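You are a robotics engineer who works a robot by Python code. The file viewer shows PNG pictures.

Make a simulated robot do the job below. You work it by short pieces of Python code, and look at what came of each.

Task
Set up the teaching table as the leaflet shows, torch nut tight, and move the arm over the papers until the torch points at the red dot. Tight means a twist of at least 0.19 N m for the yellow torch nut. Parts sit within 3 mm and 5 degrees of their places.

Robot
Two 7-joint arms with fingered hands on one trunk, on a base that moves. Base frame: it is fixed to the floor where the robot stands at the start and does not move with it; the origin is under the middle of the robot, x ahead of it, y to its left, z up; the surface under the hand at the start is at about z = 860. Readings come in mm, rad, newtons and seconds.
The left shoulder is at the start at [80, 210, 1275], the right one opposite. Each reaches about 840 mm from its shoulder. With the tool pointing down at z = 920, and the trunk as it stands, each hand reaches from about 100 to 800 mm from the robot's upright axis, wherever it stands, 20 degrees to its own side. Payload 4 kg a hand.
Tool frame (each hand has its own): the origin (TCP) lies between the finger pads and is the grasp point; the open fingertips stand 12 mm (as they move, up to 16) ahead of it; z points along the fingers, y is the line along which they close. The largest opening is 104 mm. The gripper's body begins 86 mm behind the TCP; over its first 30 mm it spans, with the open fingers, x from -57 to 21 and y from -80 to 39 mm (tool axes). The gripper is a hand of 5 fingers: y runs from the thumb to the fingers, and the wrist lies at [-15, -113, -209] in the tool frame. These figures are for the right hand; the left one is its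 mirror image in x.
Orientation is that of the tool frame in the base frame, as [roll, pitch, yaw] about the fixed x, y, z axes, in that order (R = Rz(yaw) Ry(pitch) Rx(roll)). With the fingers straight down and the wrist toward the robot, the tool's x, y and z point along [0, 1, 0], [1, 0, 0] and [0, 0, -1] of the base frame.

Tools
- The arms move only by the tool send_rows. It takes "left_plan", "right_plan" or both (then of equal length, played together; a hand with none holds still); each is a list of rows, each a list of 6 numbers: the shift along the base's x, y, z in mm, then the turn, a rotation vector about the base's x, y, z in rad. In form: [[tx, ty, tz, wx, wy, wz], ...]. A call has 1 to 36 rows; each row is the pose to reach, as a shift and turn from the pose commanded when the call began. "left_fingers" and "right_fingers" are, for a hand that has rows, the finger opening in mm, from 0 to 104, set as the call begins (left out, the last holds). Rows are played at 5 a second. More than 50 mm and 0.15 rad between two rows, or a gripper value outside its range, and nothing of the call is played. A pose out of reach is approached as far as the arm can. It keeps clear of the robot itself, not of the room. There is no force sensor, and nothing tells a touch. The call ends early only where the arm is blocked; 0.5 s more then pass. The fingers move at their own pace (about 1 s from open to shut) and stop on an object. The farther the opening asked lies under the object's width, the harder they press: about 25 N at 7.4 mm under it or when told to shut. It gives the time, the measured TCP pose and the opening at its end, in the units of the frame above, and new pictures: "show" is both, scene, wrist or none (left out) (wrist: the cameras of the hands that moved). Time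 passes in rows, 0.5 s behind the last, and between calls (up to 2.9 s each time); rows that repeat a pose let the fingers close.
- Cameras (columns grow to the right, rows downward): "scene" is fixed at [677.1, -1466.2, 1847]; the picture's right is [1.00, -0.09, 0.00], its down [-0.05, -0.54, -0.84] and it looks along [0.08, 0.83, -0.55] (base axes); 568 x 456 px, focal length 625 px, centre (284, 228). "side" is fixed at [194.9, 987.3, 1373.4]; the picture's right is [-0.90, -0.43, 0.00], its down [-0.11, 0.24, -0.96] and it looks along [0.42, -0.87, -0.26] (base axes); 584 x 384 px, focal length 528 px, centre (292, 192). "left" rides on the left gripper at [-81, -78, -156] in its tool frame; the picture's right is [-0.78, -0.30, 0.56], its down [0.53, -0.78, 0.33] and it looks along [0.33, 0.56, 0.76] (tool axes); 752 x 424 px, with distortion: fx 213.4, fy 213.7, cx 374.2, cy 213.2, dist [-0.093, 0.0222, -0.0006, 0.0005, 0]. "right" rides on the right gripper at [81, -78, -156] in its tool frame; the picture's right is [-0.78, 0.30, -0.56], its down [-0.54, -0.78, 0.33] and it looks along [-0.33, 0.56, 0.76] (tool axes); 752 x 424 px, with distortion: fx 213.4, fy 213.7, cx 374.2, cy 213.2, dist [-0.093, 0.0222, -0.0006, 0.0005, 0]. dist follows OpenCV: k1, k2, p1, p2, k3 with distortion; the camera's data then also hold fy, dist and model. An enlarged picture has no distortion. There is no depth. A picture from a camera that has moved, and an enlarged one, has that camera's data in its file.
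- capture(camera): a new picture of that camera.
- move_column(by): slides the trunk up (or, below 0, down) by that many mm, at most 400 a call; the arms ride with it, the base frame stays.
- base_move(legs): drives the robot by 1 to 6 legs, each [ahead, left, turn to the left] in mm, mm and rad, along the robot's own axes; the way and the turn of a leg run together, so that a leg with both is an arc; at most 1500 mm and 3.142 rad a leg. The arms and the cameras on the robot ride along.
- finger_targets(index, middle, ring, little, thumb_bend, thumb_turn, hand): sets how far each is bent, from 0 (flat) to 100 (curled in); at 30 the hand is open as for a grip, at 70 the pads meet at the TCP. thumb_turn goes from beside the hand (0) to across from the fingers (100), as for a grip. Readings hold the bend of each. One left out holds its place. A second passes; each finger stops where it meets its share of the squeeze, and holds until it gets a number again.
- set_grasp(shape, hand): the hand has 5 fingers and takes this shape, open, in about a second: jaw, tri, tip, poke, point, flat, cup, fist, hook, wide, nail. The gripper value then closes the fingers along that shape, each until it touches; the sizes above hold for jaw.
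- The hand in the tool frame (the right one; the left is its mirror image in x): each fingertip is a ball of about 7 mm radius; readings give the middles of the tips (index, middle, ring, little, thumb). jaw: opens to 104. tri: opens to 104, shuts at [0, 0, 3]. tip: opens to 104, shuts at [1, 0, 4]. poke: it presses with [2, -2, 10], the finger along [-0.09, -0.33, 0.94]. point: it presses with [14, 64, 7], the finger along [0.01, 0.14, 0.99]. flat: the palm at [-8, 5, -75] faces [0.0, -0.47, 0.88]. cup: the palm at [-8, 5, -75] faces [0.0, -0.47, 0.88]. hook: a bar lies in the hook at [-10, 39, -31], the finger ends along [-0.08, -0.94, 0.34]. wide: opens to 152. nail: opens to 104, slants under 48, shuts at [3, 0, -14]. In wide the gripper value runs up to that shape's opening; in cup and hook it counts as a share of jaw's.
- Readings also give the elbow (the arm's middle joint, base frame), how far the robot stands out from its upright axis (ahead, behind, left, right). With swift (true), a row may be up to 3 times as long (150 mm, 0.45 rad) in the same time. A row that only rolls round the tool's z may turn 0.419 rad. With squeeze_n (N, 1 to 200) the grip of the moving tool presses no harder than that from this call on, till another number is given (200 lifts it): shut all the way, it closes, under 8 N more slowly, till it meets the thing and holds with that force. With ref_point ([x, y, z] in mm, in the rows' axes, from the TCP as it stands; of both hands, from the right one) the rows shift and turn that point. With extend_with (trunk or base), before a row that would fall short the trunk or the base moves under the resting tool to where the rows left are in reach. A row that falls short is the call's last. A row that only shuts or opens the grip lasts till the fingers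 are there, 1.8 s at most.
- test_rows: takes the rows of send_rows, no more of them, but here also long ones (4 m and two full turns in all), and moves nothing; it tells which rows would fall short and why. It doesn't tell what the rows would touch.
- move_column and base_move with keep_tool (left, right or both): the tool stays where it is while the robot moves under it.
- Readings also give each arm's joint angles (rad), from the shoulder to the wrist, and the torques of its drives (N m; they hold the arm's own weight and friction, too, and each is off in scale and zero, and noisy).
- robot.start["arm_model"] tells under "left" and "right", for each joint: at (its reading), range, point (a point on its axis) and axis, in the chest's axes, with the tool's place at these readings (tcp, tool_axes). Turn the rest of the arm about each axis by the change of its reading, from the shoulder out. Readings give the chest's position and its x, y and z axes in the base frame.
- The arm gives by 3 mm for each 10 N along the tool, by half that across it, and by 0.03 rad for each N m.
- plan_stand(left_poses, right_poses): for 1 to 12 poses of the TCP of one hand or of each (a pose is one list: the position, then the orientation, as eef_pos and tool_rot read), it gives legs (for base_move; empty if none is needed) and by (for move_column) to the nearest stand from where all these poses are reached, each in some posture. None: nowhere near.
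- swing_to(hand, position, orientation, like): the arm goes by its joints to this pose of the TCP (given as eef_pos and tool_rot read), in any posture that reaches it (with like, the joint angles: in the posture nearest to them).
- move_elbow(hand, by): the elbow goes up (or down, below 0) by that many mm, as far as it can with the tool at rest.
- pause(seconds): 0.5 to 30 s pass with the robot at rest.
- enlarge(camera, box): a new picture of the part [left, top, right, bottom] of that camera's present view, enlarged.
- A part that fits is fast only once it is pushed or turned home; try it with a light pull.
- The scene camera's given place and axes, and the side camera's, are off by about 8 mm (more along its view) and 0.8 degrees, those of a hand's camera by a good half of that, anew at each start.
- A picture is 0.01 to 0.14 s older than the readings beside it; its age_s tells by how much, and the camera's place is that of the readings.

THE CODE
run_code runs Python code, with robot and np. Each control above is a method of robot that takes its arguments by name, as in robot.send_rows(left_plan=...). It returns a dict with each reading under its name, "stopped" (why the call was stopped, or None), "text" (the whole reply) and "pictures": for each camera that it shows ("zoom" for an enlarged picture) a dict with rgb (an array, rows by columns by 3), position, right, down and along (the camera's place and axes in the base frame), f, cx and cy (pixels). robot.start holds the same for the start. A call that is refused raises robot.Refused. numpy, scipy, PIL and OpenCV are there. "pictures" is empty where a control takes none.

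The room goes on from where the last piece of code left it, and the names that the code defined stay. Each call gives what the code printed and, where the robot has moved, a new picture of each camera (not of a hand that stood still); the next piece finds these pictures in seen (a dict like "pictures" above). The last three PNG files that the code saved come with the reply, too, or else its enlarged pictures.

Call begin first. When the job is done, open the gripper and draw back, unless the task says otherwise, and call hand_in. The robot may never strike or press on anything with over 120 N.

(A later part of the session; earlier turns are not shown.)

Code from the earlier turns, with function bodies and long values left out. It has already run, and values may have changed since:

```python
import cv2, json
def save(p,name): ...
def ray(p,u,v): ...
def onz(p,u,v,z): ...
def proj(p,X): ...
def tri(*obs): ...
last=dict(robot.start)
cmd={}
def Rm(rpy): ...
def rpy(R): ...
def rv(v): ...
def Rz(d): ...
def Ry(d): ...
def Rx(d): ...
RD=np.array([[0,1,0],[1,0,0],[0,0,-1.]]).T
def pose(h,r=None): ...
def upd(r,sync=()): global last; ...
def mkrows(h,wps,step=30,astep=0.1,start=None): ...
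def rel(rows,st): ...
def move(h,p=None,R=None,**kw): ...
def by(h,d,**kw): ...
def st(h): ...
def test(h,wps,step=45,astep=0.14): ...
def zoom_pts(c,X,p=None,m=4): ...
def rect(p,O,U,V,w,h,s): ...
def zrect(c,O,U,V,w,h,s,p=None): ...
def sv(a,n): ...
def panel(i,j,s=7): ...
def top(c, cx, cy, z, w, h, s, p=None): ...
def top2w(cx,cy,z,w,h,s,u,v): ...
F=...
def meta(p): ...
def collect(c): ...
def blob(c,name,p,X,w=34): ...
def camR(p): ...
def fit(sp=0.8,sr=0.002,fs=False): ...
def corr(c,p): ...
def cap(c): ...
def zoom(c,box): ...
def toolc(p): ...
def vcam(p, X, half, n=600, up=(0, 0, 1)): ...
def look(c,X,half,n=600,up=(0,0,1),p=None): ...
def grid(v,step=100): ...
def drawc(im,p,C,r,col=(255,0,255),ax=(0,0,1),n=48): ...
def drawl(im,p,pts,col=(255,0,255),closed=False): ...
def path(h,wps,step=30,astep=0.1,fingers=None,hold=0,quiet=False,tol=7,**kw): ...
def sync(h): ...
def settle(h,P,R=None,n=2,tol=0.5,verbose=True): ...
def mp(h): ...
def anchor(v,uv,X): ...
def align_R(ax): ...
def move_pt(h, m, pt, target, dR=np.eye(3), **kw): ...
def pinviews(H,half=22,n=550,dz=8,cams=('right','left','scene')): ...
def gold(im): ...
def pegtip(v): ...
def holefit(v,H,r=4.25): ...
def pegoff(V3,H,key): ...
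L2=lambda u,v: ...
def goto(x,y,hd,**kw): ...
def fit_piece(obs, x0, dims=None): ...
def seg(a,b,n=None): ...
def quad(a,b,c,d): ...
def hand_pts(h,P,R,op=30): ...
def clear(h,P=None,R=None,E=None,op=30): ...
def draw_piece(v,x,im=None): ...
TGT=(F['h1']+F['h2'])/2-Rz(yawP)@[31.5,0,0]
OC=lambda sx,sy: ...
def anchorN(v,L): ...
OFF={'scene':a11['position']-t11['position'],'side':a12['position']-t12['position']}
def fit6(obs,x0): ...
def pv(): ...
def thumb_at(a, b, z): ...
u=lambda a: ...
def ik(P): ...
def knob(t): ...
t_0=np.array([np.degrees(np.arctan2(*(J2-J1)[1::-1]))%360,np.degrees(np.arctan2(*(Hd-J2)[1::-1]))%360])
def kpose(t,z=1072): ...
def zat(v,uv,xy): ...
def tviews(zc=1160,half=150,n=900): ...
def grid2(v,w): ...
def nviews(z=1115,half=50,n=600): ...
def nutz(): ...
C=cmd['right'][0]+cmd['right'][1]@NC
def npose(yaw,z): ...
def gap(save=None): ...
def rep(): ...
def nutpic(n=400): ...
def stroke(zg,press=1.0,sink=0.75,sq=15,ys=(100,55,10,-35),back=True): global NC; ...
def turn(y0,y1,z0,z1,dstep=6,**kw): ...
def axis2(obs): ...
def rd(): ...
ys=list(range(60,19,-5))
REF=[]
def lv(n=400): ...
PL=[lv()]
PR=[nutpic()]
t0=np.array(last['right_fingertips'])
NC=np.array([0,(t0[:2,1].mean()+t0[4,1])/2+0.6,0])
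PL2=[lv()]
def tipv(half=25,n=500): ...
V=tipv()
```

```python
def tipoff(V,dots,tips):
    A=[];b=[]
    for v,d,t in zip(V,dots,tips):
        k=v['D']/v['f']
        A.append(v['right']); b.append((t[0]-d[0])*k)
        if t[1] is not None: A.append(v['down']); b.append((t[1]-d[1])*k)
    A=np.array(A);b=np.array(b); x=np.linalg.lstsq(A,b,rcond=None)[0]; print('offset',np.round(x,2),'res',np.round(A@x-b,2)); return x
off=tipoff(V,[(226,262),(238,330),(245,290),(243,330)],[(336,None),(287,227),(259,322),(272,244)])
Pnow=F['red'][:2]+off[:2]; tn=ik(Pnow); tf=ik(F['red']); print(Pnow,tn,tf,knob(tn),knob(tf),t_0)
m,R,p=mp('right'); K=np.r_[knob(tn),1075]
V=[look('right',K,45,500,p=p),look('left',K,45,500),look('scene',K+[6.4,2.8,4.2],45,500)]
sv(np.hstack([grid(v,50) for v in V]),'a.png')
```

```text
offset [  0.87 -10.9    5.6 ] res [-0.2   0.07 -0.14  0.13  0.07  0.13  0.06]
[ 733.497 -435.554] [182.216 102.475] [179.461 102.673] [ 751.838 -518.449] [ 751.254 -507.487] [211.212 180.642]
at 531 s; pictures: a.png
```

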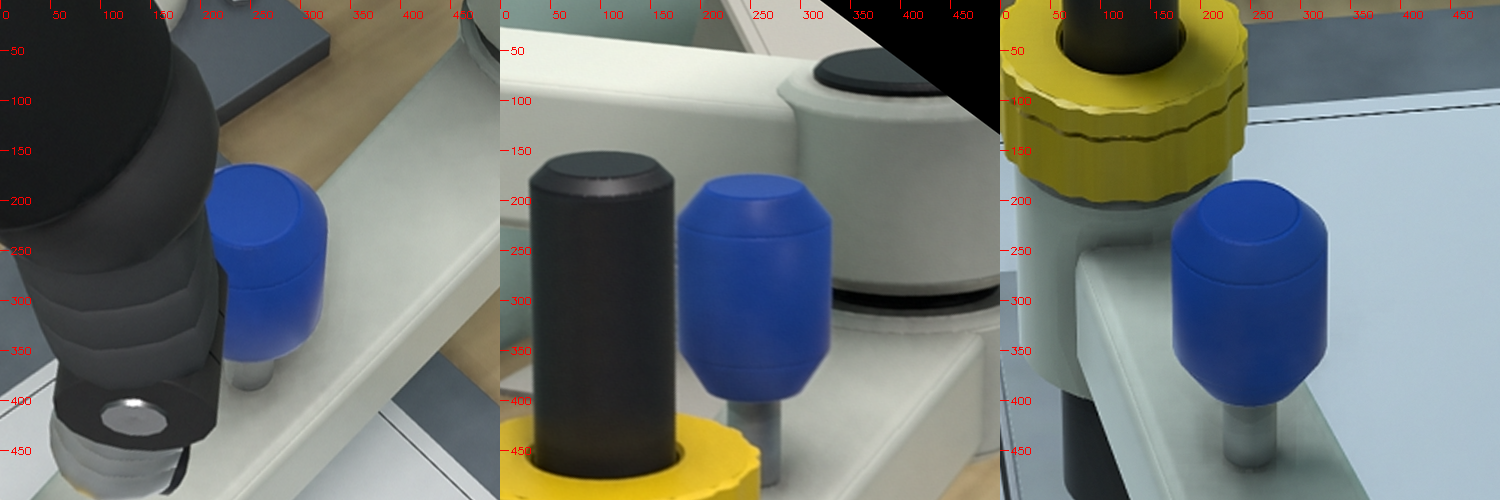

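```python
RK=Rz(5)@RD; KN=knob(tn)
def kp(xy,z): return np.r_[xy,z]-RK@[0,-0.5,0],RK
by('right',[0,0,10],quiet=True,fingers=52)
move('right',*kp(KN,1155),step=20,quiet=True)
move('right',*kp(KN,1105),step=12,hold=1)
m,R,p=mp('right'); K=np.r_[KN,1090]
V=[look('right',K,60,500,p=p),look('left',K,60,500),look('scene',K+[6.4,2.8,4.2],60,500)]
sv(np.hstack([grid(v,50) for v in V]),'a.png'); print(m)
```

```text
right t 534.9 pos [ 753.5 -517.8 1105.3] err [1.2 0.6 0.3] rerr [ 0.006 -0.002  0.005] grip 51.1 q [ 1.39  1.44 -1.42  1.47  1.44 -1.06 -0.02] elb [341.3, -582.4, 1267.8]
[ 752.393 -519.149 1104.786]
at 535 s; pictures: scene, right, side, a.png
```

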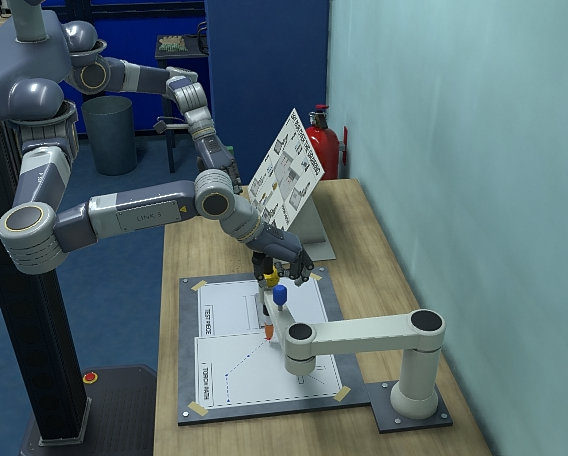

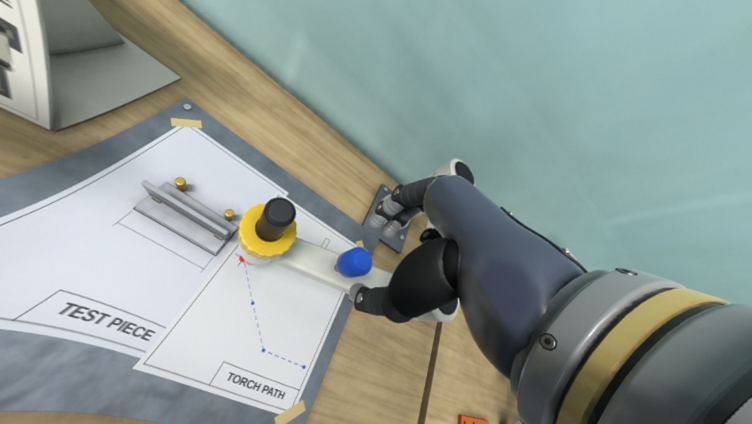

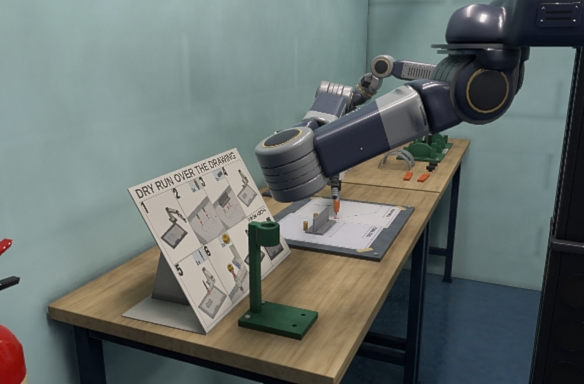

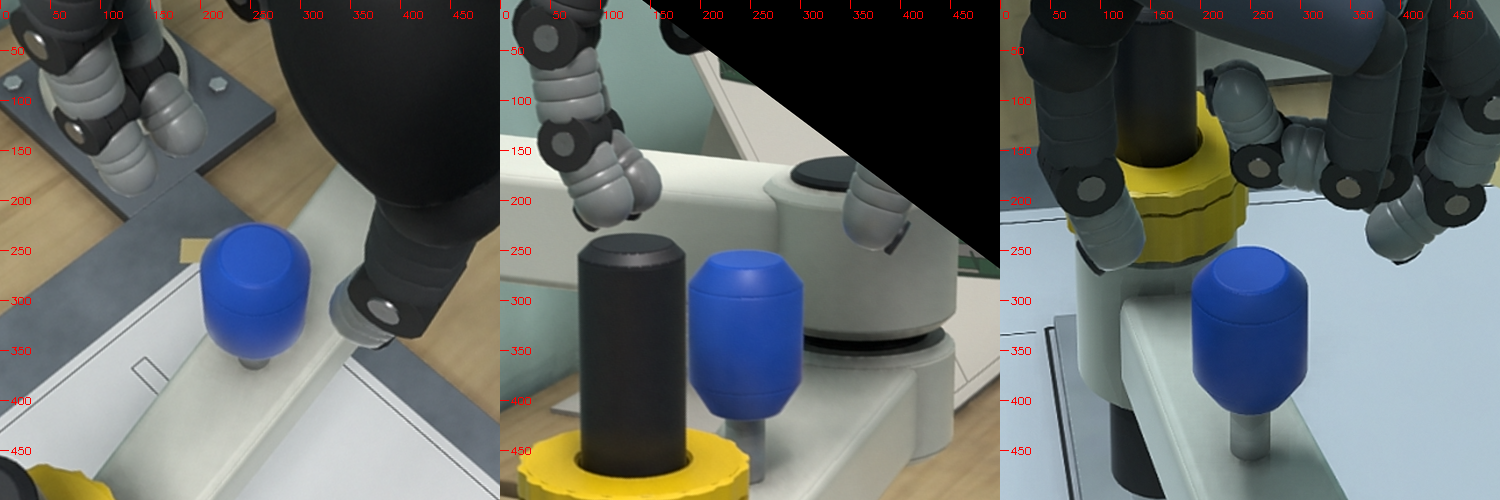

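```python
move('right',*kp(KN,1072),step=8,hold=1,quiet=True)
by('right',[0,0,0],fingers=0,hold=5,squeeze_n=14); print(last['right_fingertips'])
by('right',[-0.6,9.5,0],step=2,hold=1)
def tipv(half=20,n=500):
    X=F['red']+[0,0,5]
    V=[look('left',X,half,n),look('scene',X-OFF['scene'],half,n),look('side',X-OFF['side'],half,n)]
    sv(np.hstack([grid(v,50) for v in V]),'a.png'); return V
V=tipv()
```

```text
right t 538.8 pos [ 751.5 -517.1 1070.7] err [-0.8  1.3 -1.3] rerr [ 0.006 -0.002  0.005] grip 19.5 q [ 1.39  1.37 -1.46  1.47  1.38 -1.01 -0.03] elb [340.0, -580.6, 1250.3]
[[8.4, 13.9, 4.2], [-7.9, 15.3, 3.5], [-25.3, -7.4, -63.2], [-35.0, -7.8, -67.3], [0.6, -20.2, 3.3]]
right t 540.4 pos [ 753.1 -510.7 1070.9] err [ 1.4 -1.8 -1.1] rerr [ 0.004 -0.001  0.001] grip 19.9 q [ 1.38  1.37 -1.46  1.49  1.36 -1.01  0.01] elb [345.2, -581.1, 1251.3]
at 540 s; pictures: scene, right, side, a.png
```

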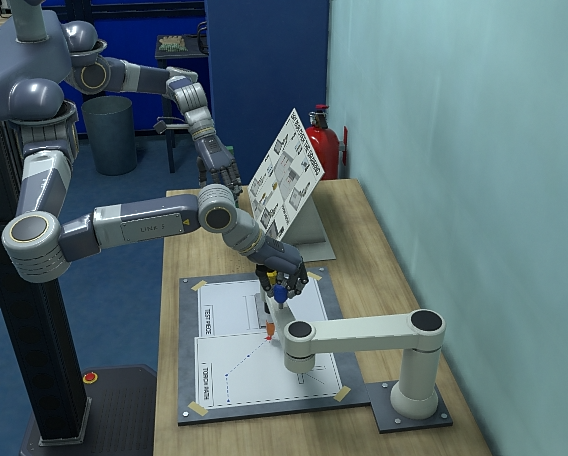

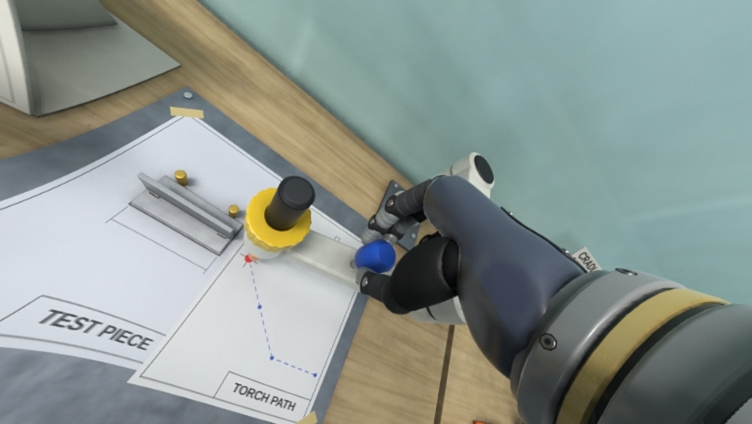

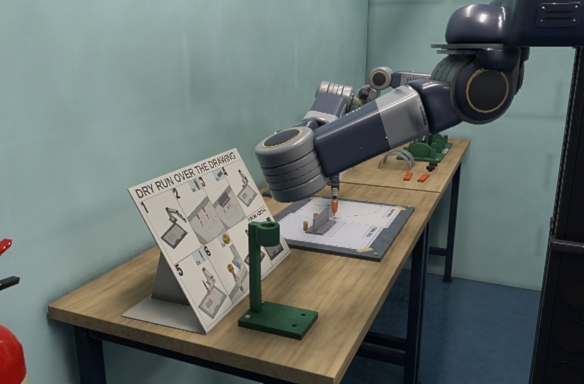

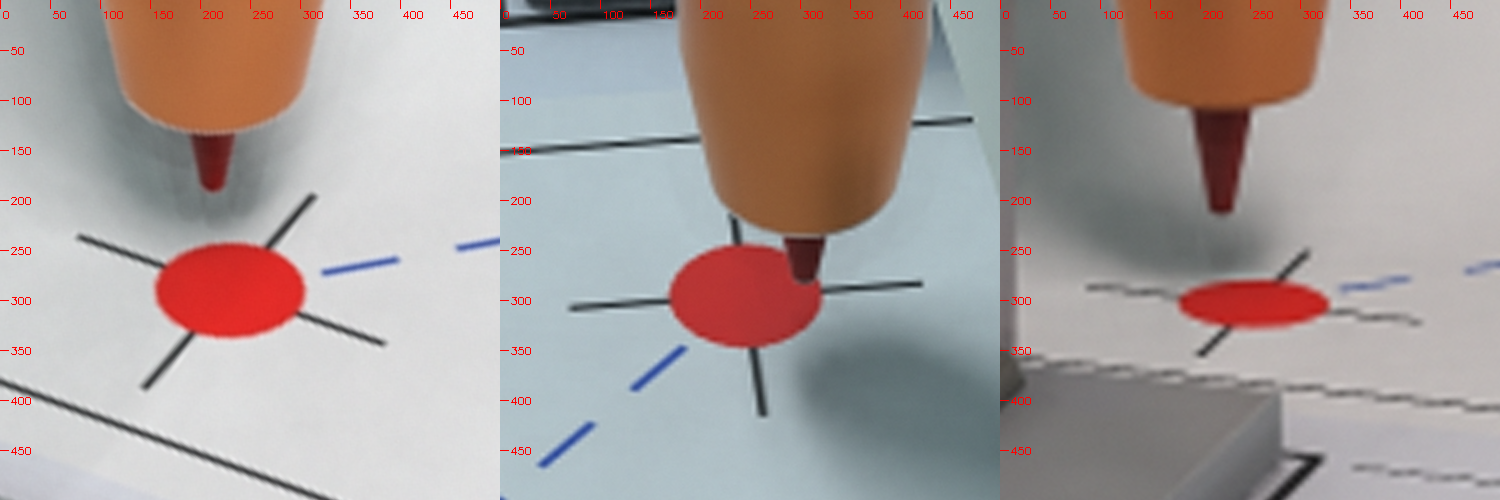

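```python
def autodet(V):
    dots=[];tips=[]
    for i,v in enumerate(V):
        im=cv2.GaussianBlur(v['rgb'],(0,0),1.2).astype(float); r,g,b=im[...,0],im[...,1],im[...,2]
        red=(r>1.9*g)&(r>1.9*b)&(g<80)&(abs(g-b)<18)
        lvl=np.percentile(r[red],70); br=red&(r>0.85*lvl); dk=red&(r<0.72*lvl)
        dk=cv2.morphologyEx(dk.astype(np.uint8),cv2.MORPH_OPEN,np.ones((7,7),np.uint8))>0
        br=cv2.morphologyEx(br.astype(np.uint8),cv2.MORPH_OPEN,np.ones((5,5),np.uint8))>0
        yy,xx=np.nonzero(br); d=((xx.min()+xx.max())/2,(yy.min()+yy.max())/2)
        if i==1: d=(246,295)
        yy,xx=np.nonzero(dk); t=(xx.mean(),yy.max()+2)
        dots.append(d);tips.append(t)
    print(np.round(dots).tolist(),np.round(tips).tolist()); return tipoff(V,dots,tips)
off=tipoff(V,[(230,290),(246,295),(253,303)],[(212,190),(305,281),(221,213)]); autodet(V)
def dk(off): return knob(ik(F['red']))-knob(ik(F['red'][:2]+off[:2]))
d=dk(off); print(d)
by('right',np.r_[d*0.8,0],step=1,hold=1); V=tipv(); off=autodet(V)
```

```text
offset [ 4.44 -4.48  5.52] res [ 0.03 -0.15 -0.02 -0.06 -0.01  0.17]
[[230.0, 290.0], [246.0, 295.0], [254.0, 303.0]] [[213.0, 191.0], [303.0, 280.0], [222.0, 212.0]]
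offset [ 4.31 -4.37  5.59] res [ 0.01 -0.19  0.03 -0.1   0.06  0.23]
[-2.653  4.86 ]
right t 541.7 pos [ 750.6 -506.1 1072.3] err [ 1.  -1.1  0.3] rerr [0.004 0.001 0.003] grip 19.9 q [ 1.39  1.39 -1.48  1.51  1.37 -1.    0.02] elb [340.0, -580.6, 1256.6]
[[228.0, 301.0], [246.0, 295.0], [254.0, 306.0]] [[244.0, 270.0], [256.0, 349.0], [272.0, 290.0]]
offset [ 0.82 -5.2  -0.63] res [ 0.8  -0.08  0.3  -0.35 -0.41  0.34]
at 542 s; pictures: scene, right, side, a.png
```

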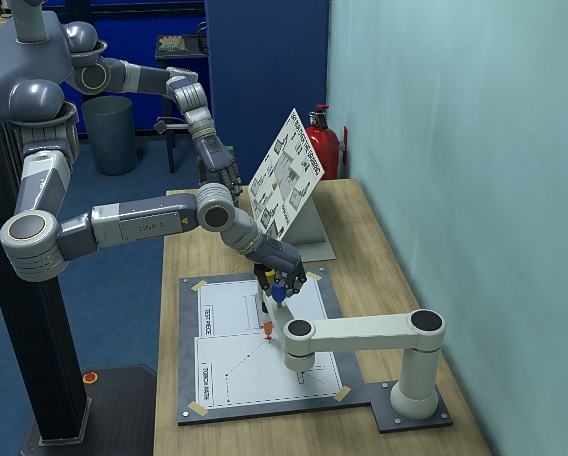

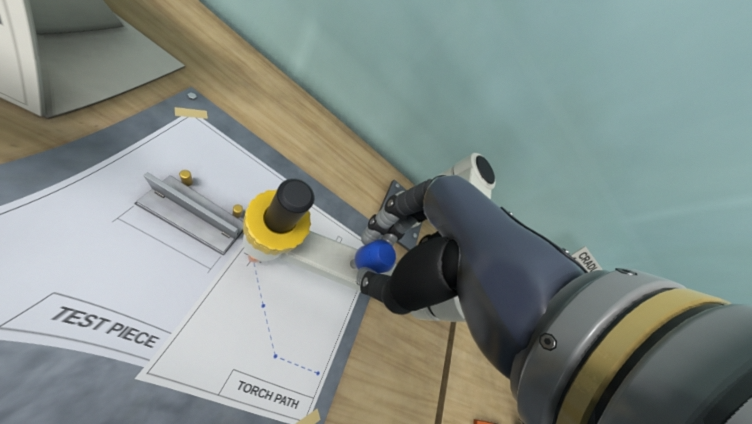

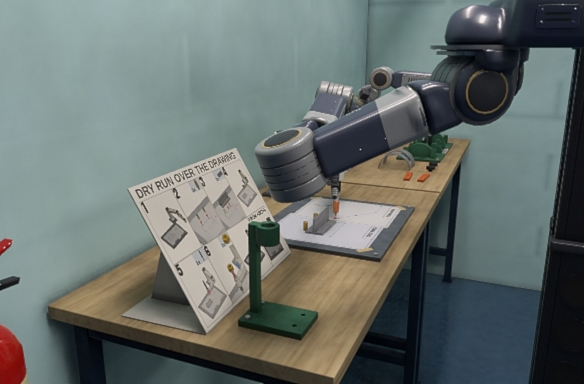

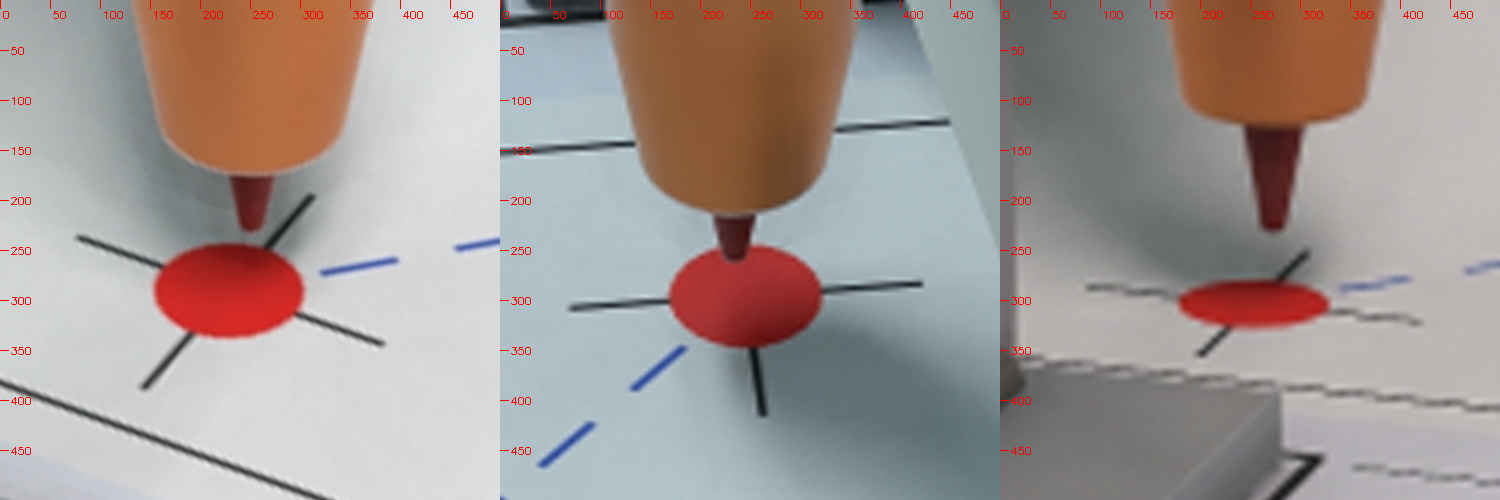

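```python
off=tipoff(V,[(229,290),(246,295),(253,303)],[(251,232),(235,262),(273,232)]); print(dk(off))
```

```text
offset [-1.02 -1.76  5.38] res [ 0.03 -0.15 -0.03 -0.06 -0.02  0.17]
[0.611 1.672]
at 542 s; pictures: none, as the robot has not moved
```

```python
by('right',[0.3,1.4,0],step=0.7,hold=1); V=tipv()
```

```text
right t 543.0 pos [ 751.2 -505.3 1072.3] err [ 1.3 -1.7  0.3] rerr [0.004 0.001 0.003] grip 19.9 q [ 1.39  1.39 -1.48  1.51  1.36 -1.    0.03] elb [341.3, -583.6, 1256.1]
at 543 s; pictures: scene, side, a.png
```

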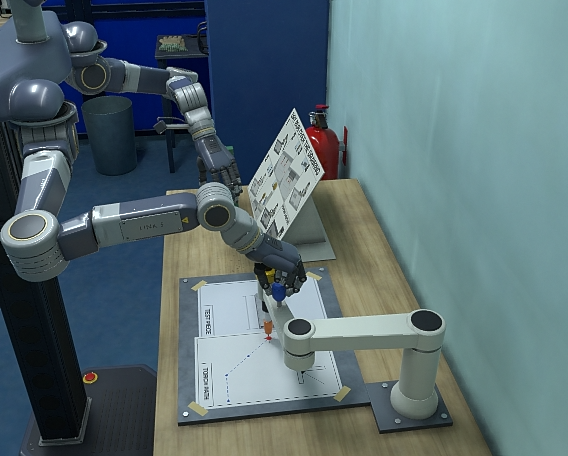

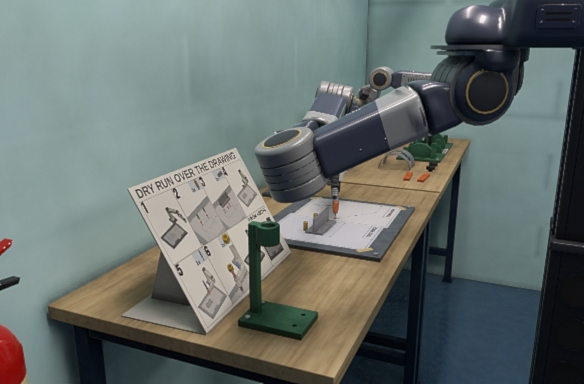

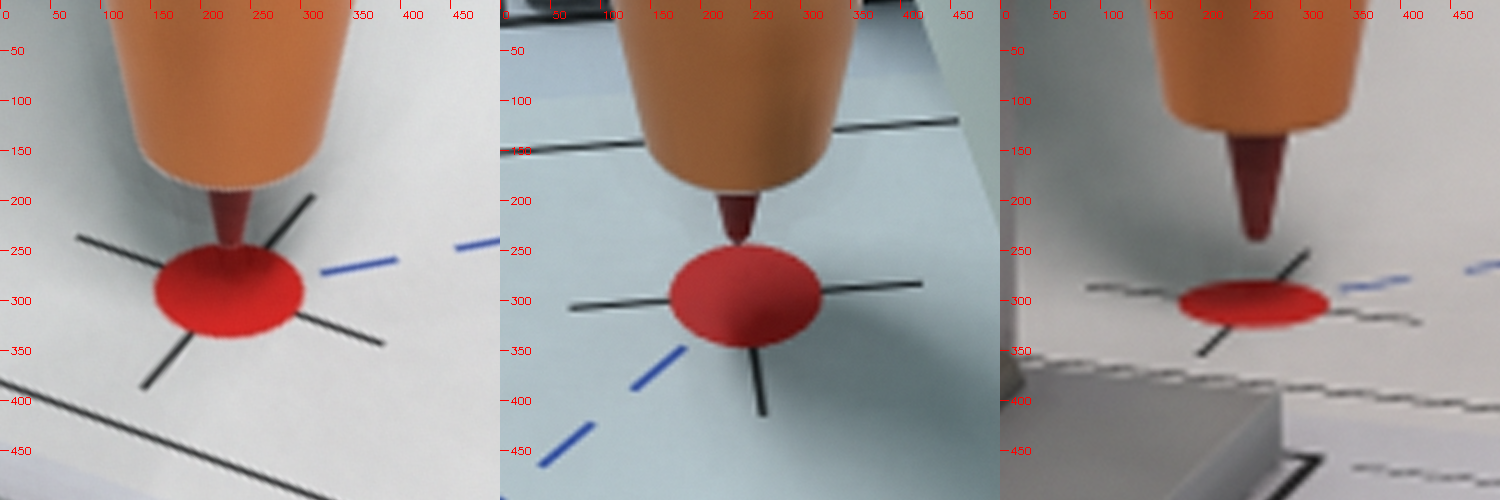

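```python
off=tipoff(V,[(229,290),(246,295),(253,303)],[(230,247),(238,243),(257,241)])
by('right',[0,0,0],fingers=56,hold=5); V=tipv()
```

```text
offset [-0.57  0.62  5.27] res [ 0.08 -0.14  0.03 -0.09 -0.    0.19]
right t 545.3 pos [ 749.7 -502.3 1072.2] err [-0.2  1.3  0.2] rerr [0.005 0.003 0.002] grip 55.7 q [ 1.39  1.39 -1.48  1.51  1.36 -1.01  0.04] elb [341.3, -583.6, 1256.1]
at 545 s; pictures: scene, right, side, a.png
```

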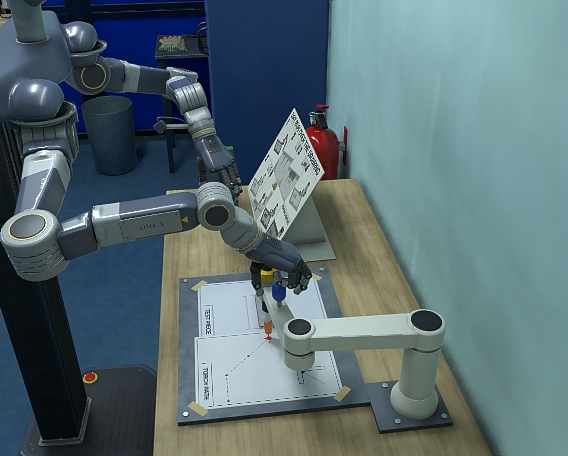

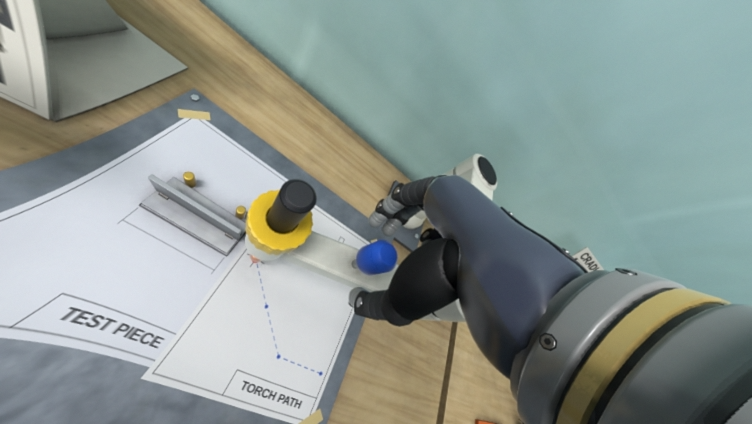

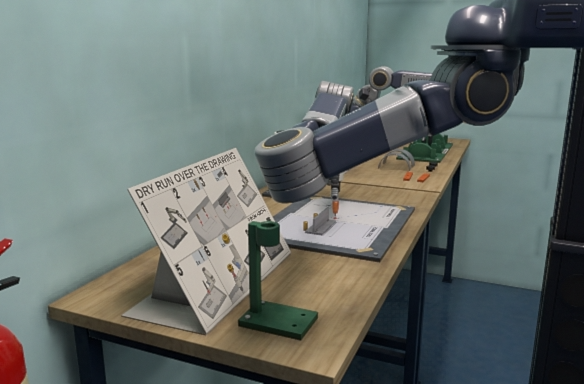

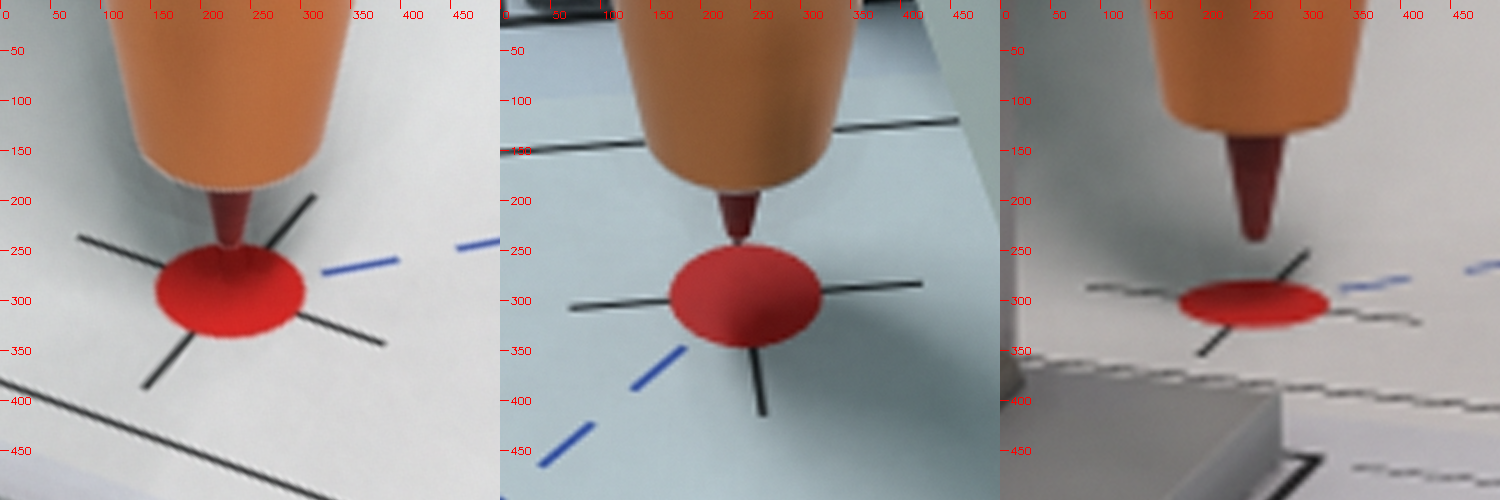

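```python
by('right',[0,0,100],step=12,quiet=True)
test('right',[(np.array([620,-480,1190.]),RK)])
move('right',np.array([680,-480,1185.]),RK,step=20,hold=1)
V=tipv()
```

```text
every row is in reach
right fingertips at the last pose, as now bent (base frame): [[653.0, -468.0, 1186.0], [655.0, -484.0, 1186.0], [615.0, -505.0, 1246.0], [615.0, -516.0, 1252.0], [584.0, -484.0, 1187.0]]
right t 549.1 pos [ 680.2 -479.6 1182.8] err [ 0.2  0.4 -2.2] rerr [0.005 0.003 0.002] grip 55.7 q [ 1.56  1.56 -1.26  1.77  1.54 -1.24  0.14] elb [291.9, -591.8, 1305.3]
at 549 s; pictures: scene, right, side, a.png
```

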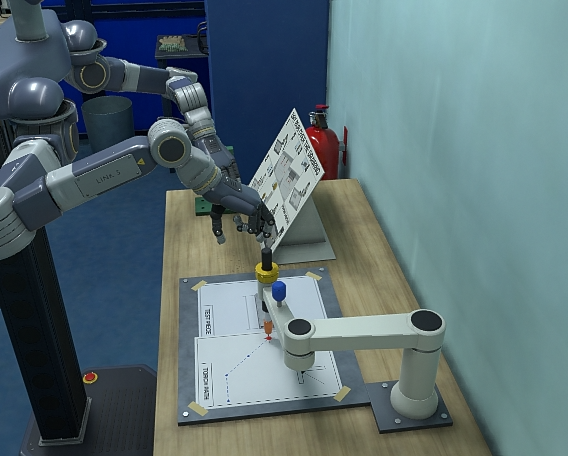

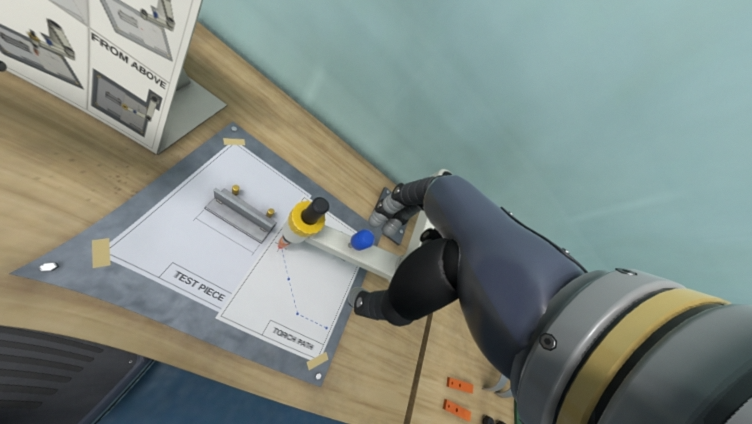

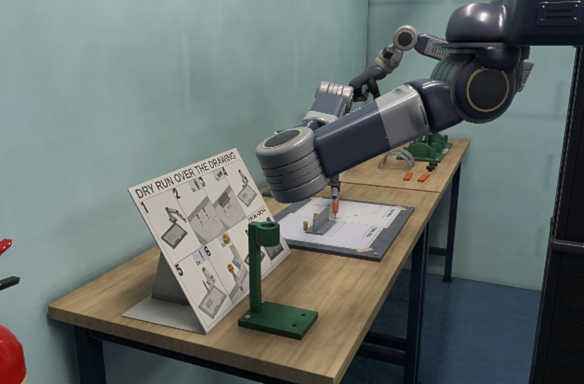

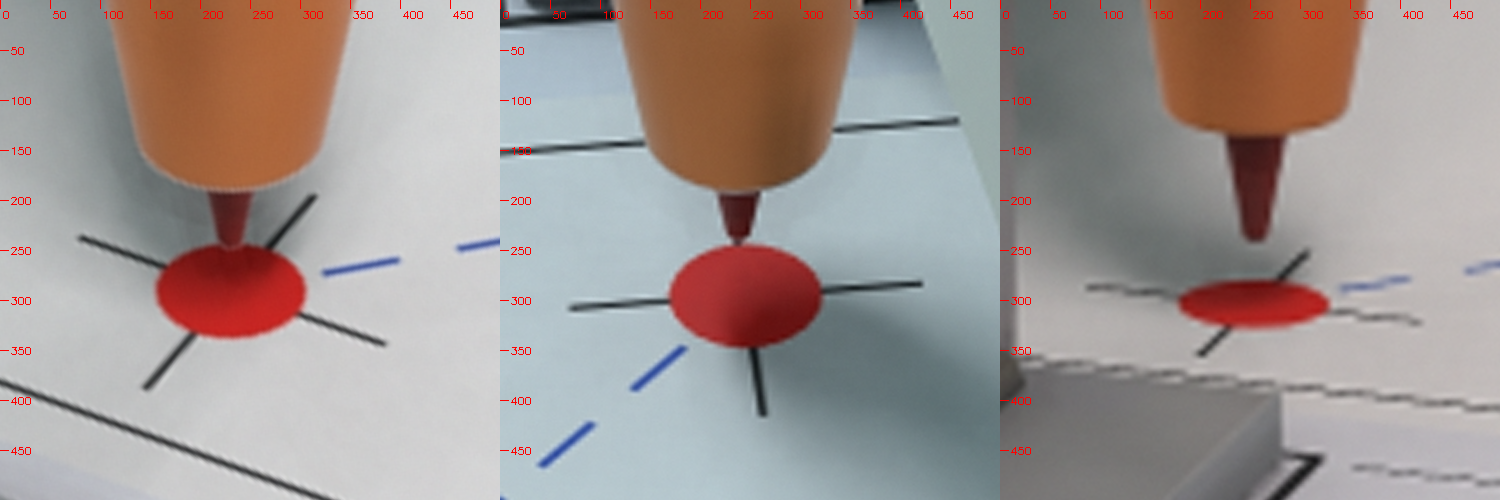

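```python
m,R,p=mp('right'); Cc=TGT+[0,0,12]
V=[look('right',Cc,80,640,p=p),look('left',Cc,80,640),look('side',Cc-OFF['side'],80,640)]
sv(np.hstack([v['rgb'] for v in V]),'a.png')
V=[look('left',np.array([790,-40,975.]),130,900),look('right',np.array([790,-60,975.]),130,900,p=p)]
sv(np.hstack([v['rgb'] for v in V]),'b.png')
V=[look('left',np.array([732,-425,990.]),135,800),look('side',np.array([810,80,990.]),190,800)]
sv(np.hstack([v['rgb'] for v in V]),'c.png')
```

```text
at 549 s; pictures: a.png, b.png, c.png
```

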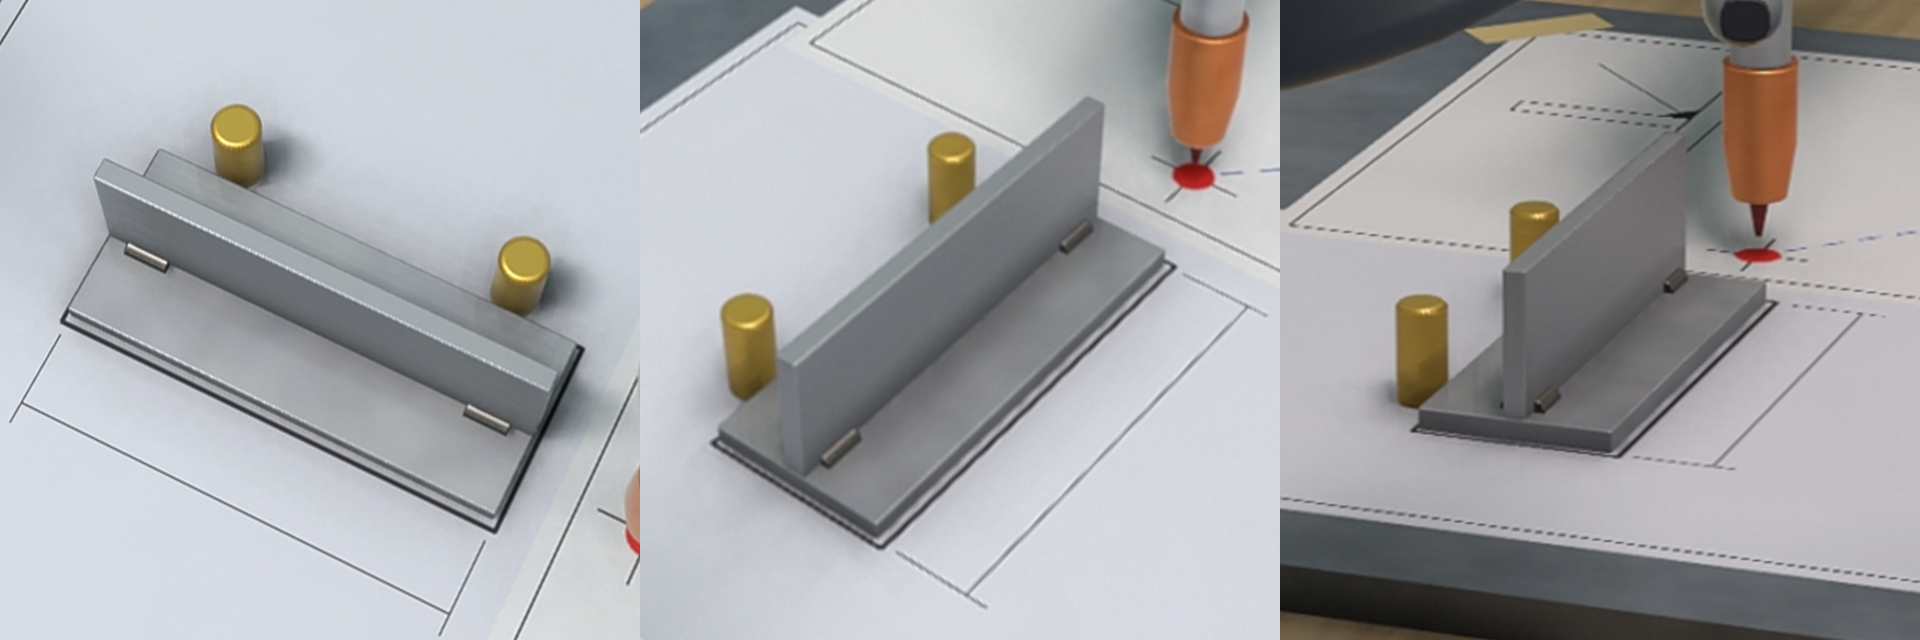

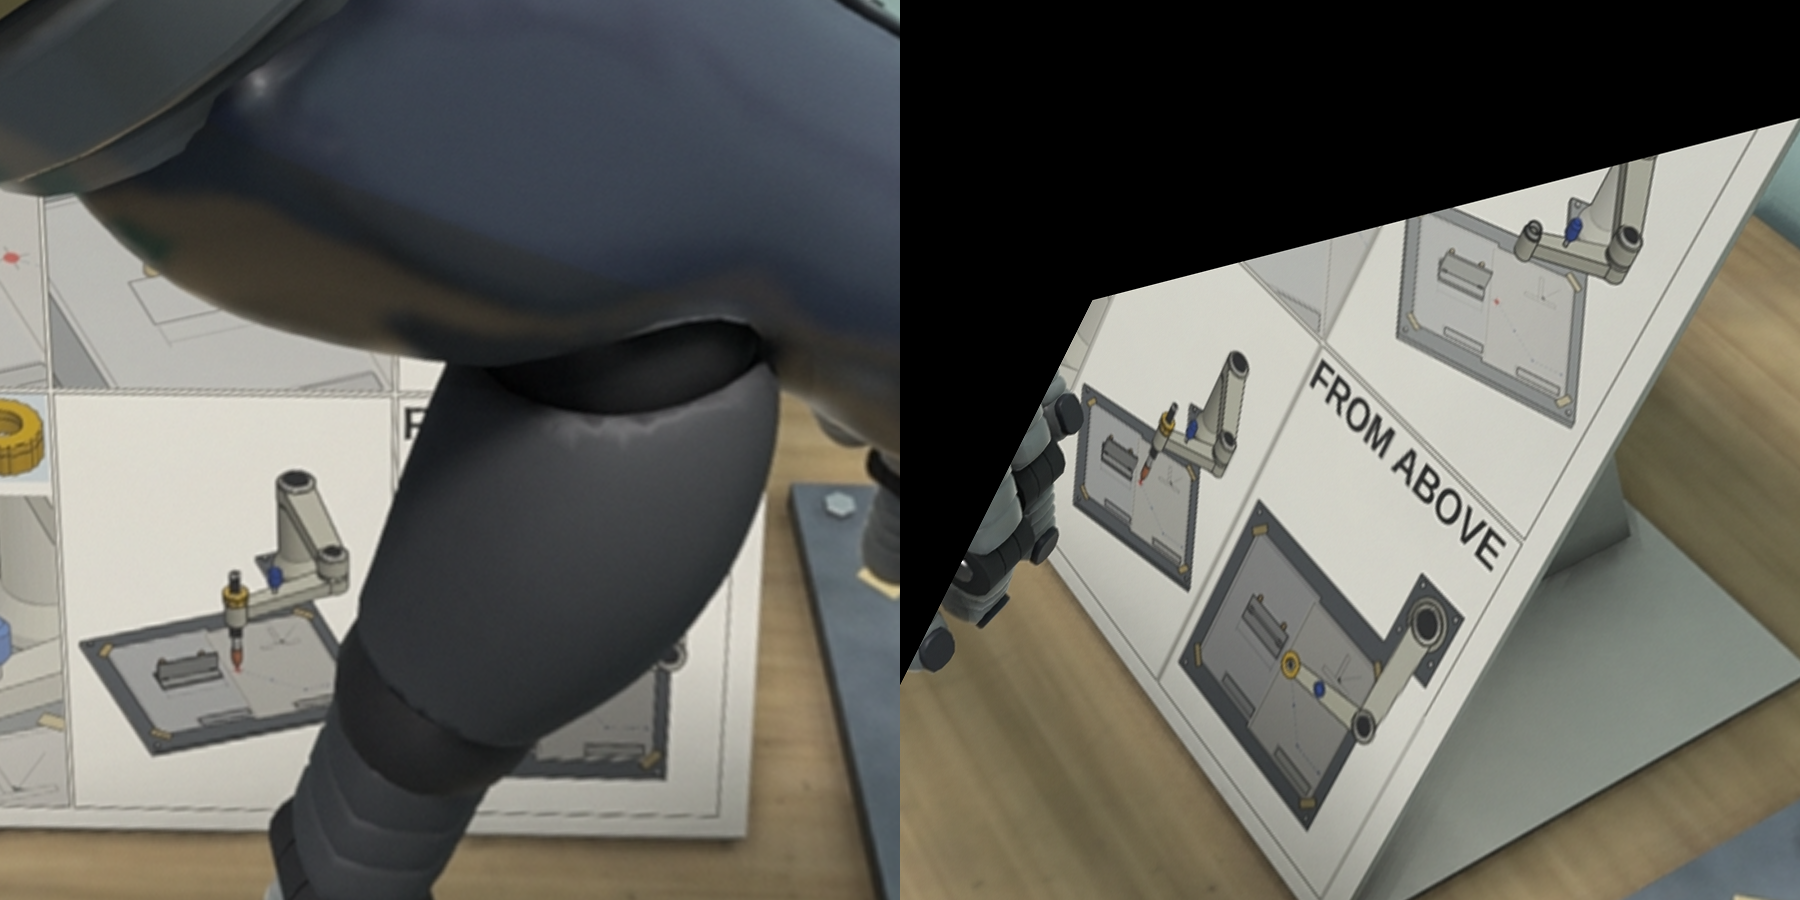

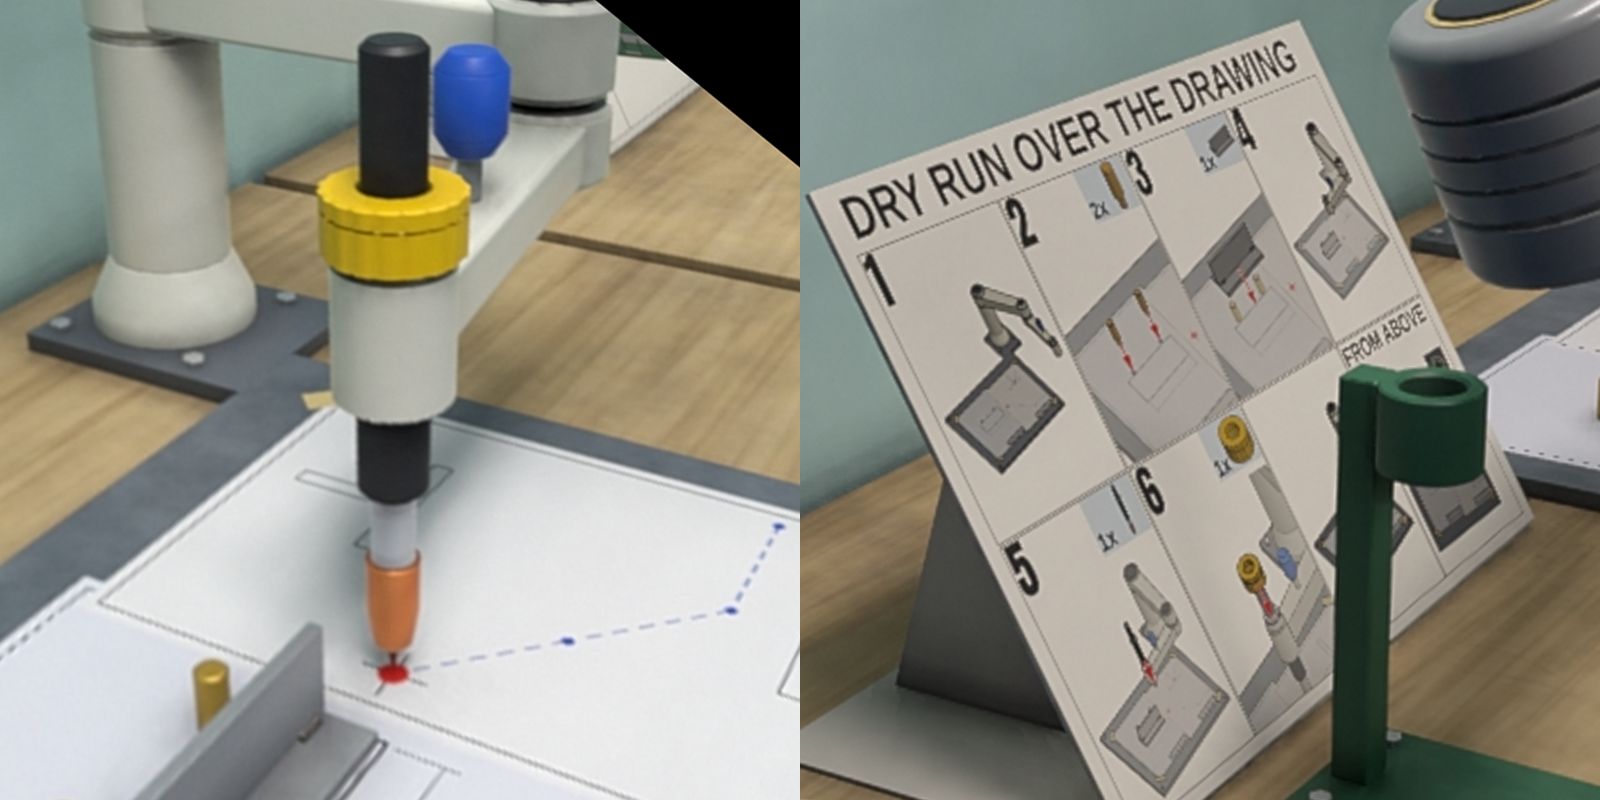

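```python
sync('left'); st('left')
wl=[(np.array([590,-60,1200.]),Rz(-55)@RD),(np.array([560,200,1250.]),Rz(-20)@RD),(np.array([550,300,1260.]),Rz(0)@RD)]
wr=[(np.array([600,-480,1220.]),RK)]
test('left',wl); test('right',wr)
```

```text
left t 549.1 pos [ 618.9  -91.1 1060.4] err [-1.2  0.3 -0.4] rerr [ 0.001  0.002 -0.001] grip 103.7 q [ 0.59  1.2  -1.5   1.97  1.06 -1.16  0.31] elb [521.1, 303.8, 1203.0]
every row is in reach
left fingertips at the last pose, as now bent (base frame): [[607.0, 295.0, 1258.0], [608.0, 312.0, 1257.0], [609.0, 329.0, 1261.0], [606.0, 344.0, 1280.0], [490.0, 301.0, 1258.0]]
every row is in reach
right fingertips at the last pose, as now bent (base frame): [[634.0, -468.0, 1216.0], [635.0, -484.0, 1216.0], [595.0, -505.0, 1276.0], [595.0, -516.0, 1282.0], [564.0, -484.0, 1217.0]]
at 549 s; pictures: scene, side
```

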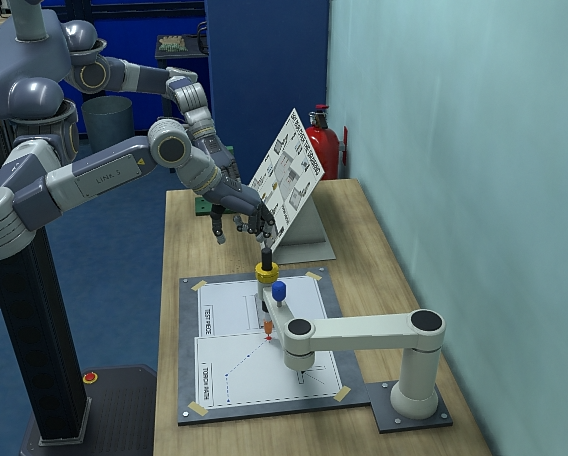

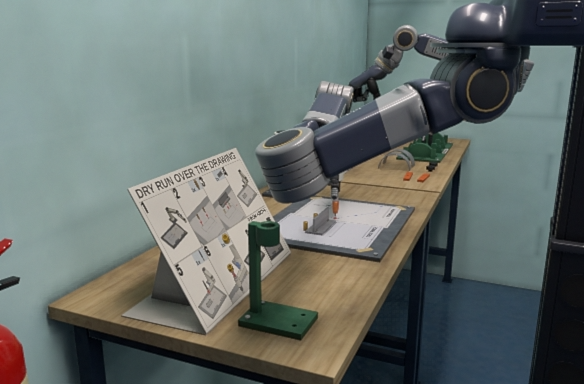

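```python
r=path('right',wr,step=25,fingers=104,hold=1)
r=path('left',wl[:1],step=20,hold=1)
if not r['bad']: r=path('left',wl[1:],step=25,hold=1)
upd(robot.pause(seconds=4))
X=F['red']+[0,0,5]
V=[look('scene',X-OFF['scene'],20,500),look('side',X-OFF['side'],20,500),look('side',np.array([740,-400,990.]),140,500)]
sv(np.hstack([grid(v,50) for v in V]),'a.png')
```

```text
right t 550.6 pos [ 601.2 -479.4 1219.8] err [ 1.2  0.6 -0.2] rerr [0.005 0.002 0.002] grip 96.6 q [ 1.78  1.56 -1.07  1.94  1.68 -1.4   0.11] elb [225.2, -575.9, 1297.5]
left t 552.8 pos [ 585.9  -57.4 1199.6] err [-4.1  2.6 -0.4] rerr [-0.002  0.005 -0.008] grip 103.7 q [ 0.6   1.51 -1.08  2.09  1.46 -1.46  0.49] elb [539.4, 315.8, 1281.2]
left t 557.2 pos [ 549.2  300.5 1259.9] err [-0.8  0.5 -0.1] rerr [-0.002 -0.002 -0.006] grip 103.7 q [ 1.66  1.42 -0.69  2.05  1.63 -1.81  0.3 ] elb [260.8, 421.6, 1249.1]
at 562 s; pictures: scene, right, left, side, a.png
```

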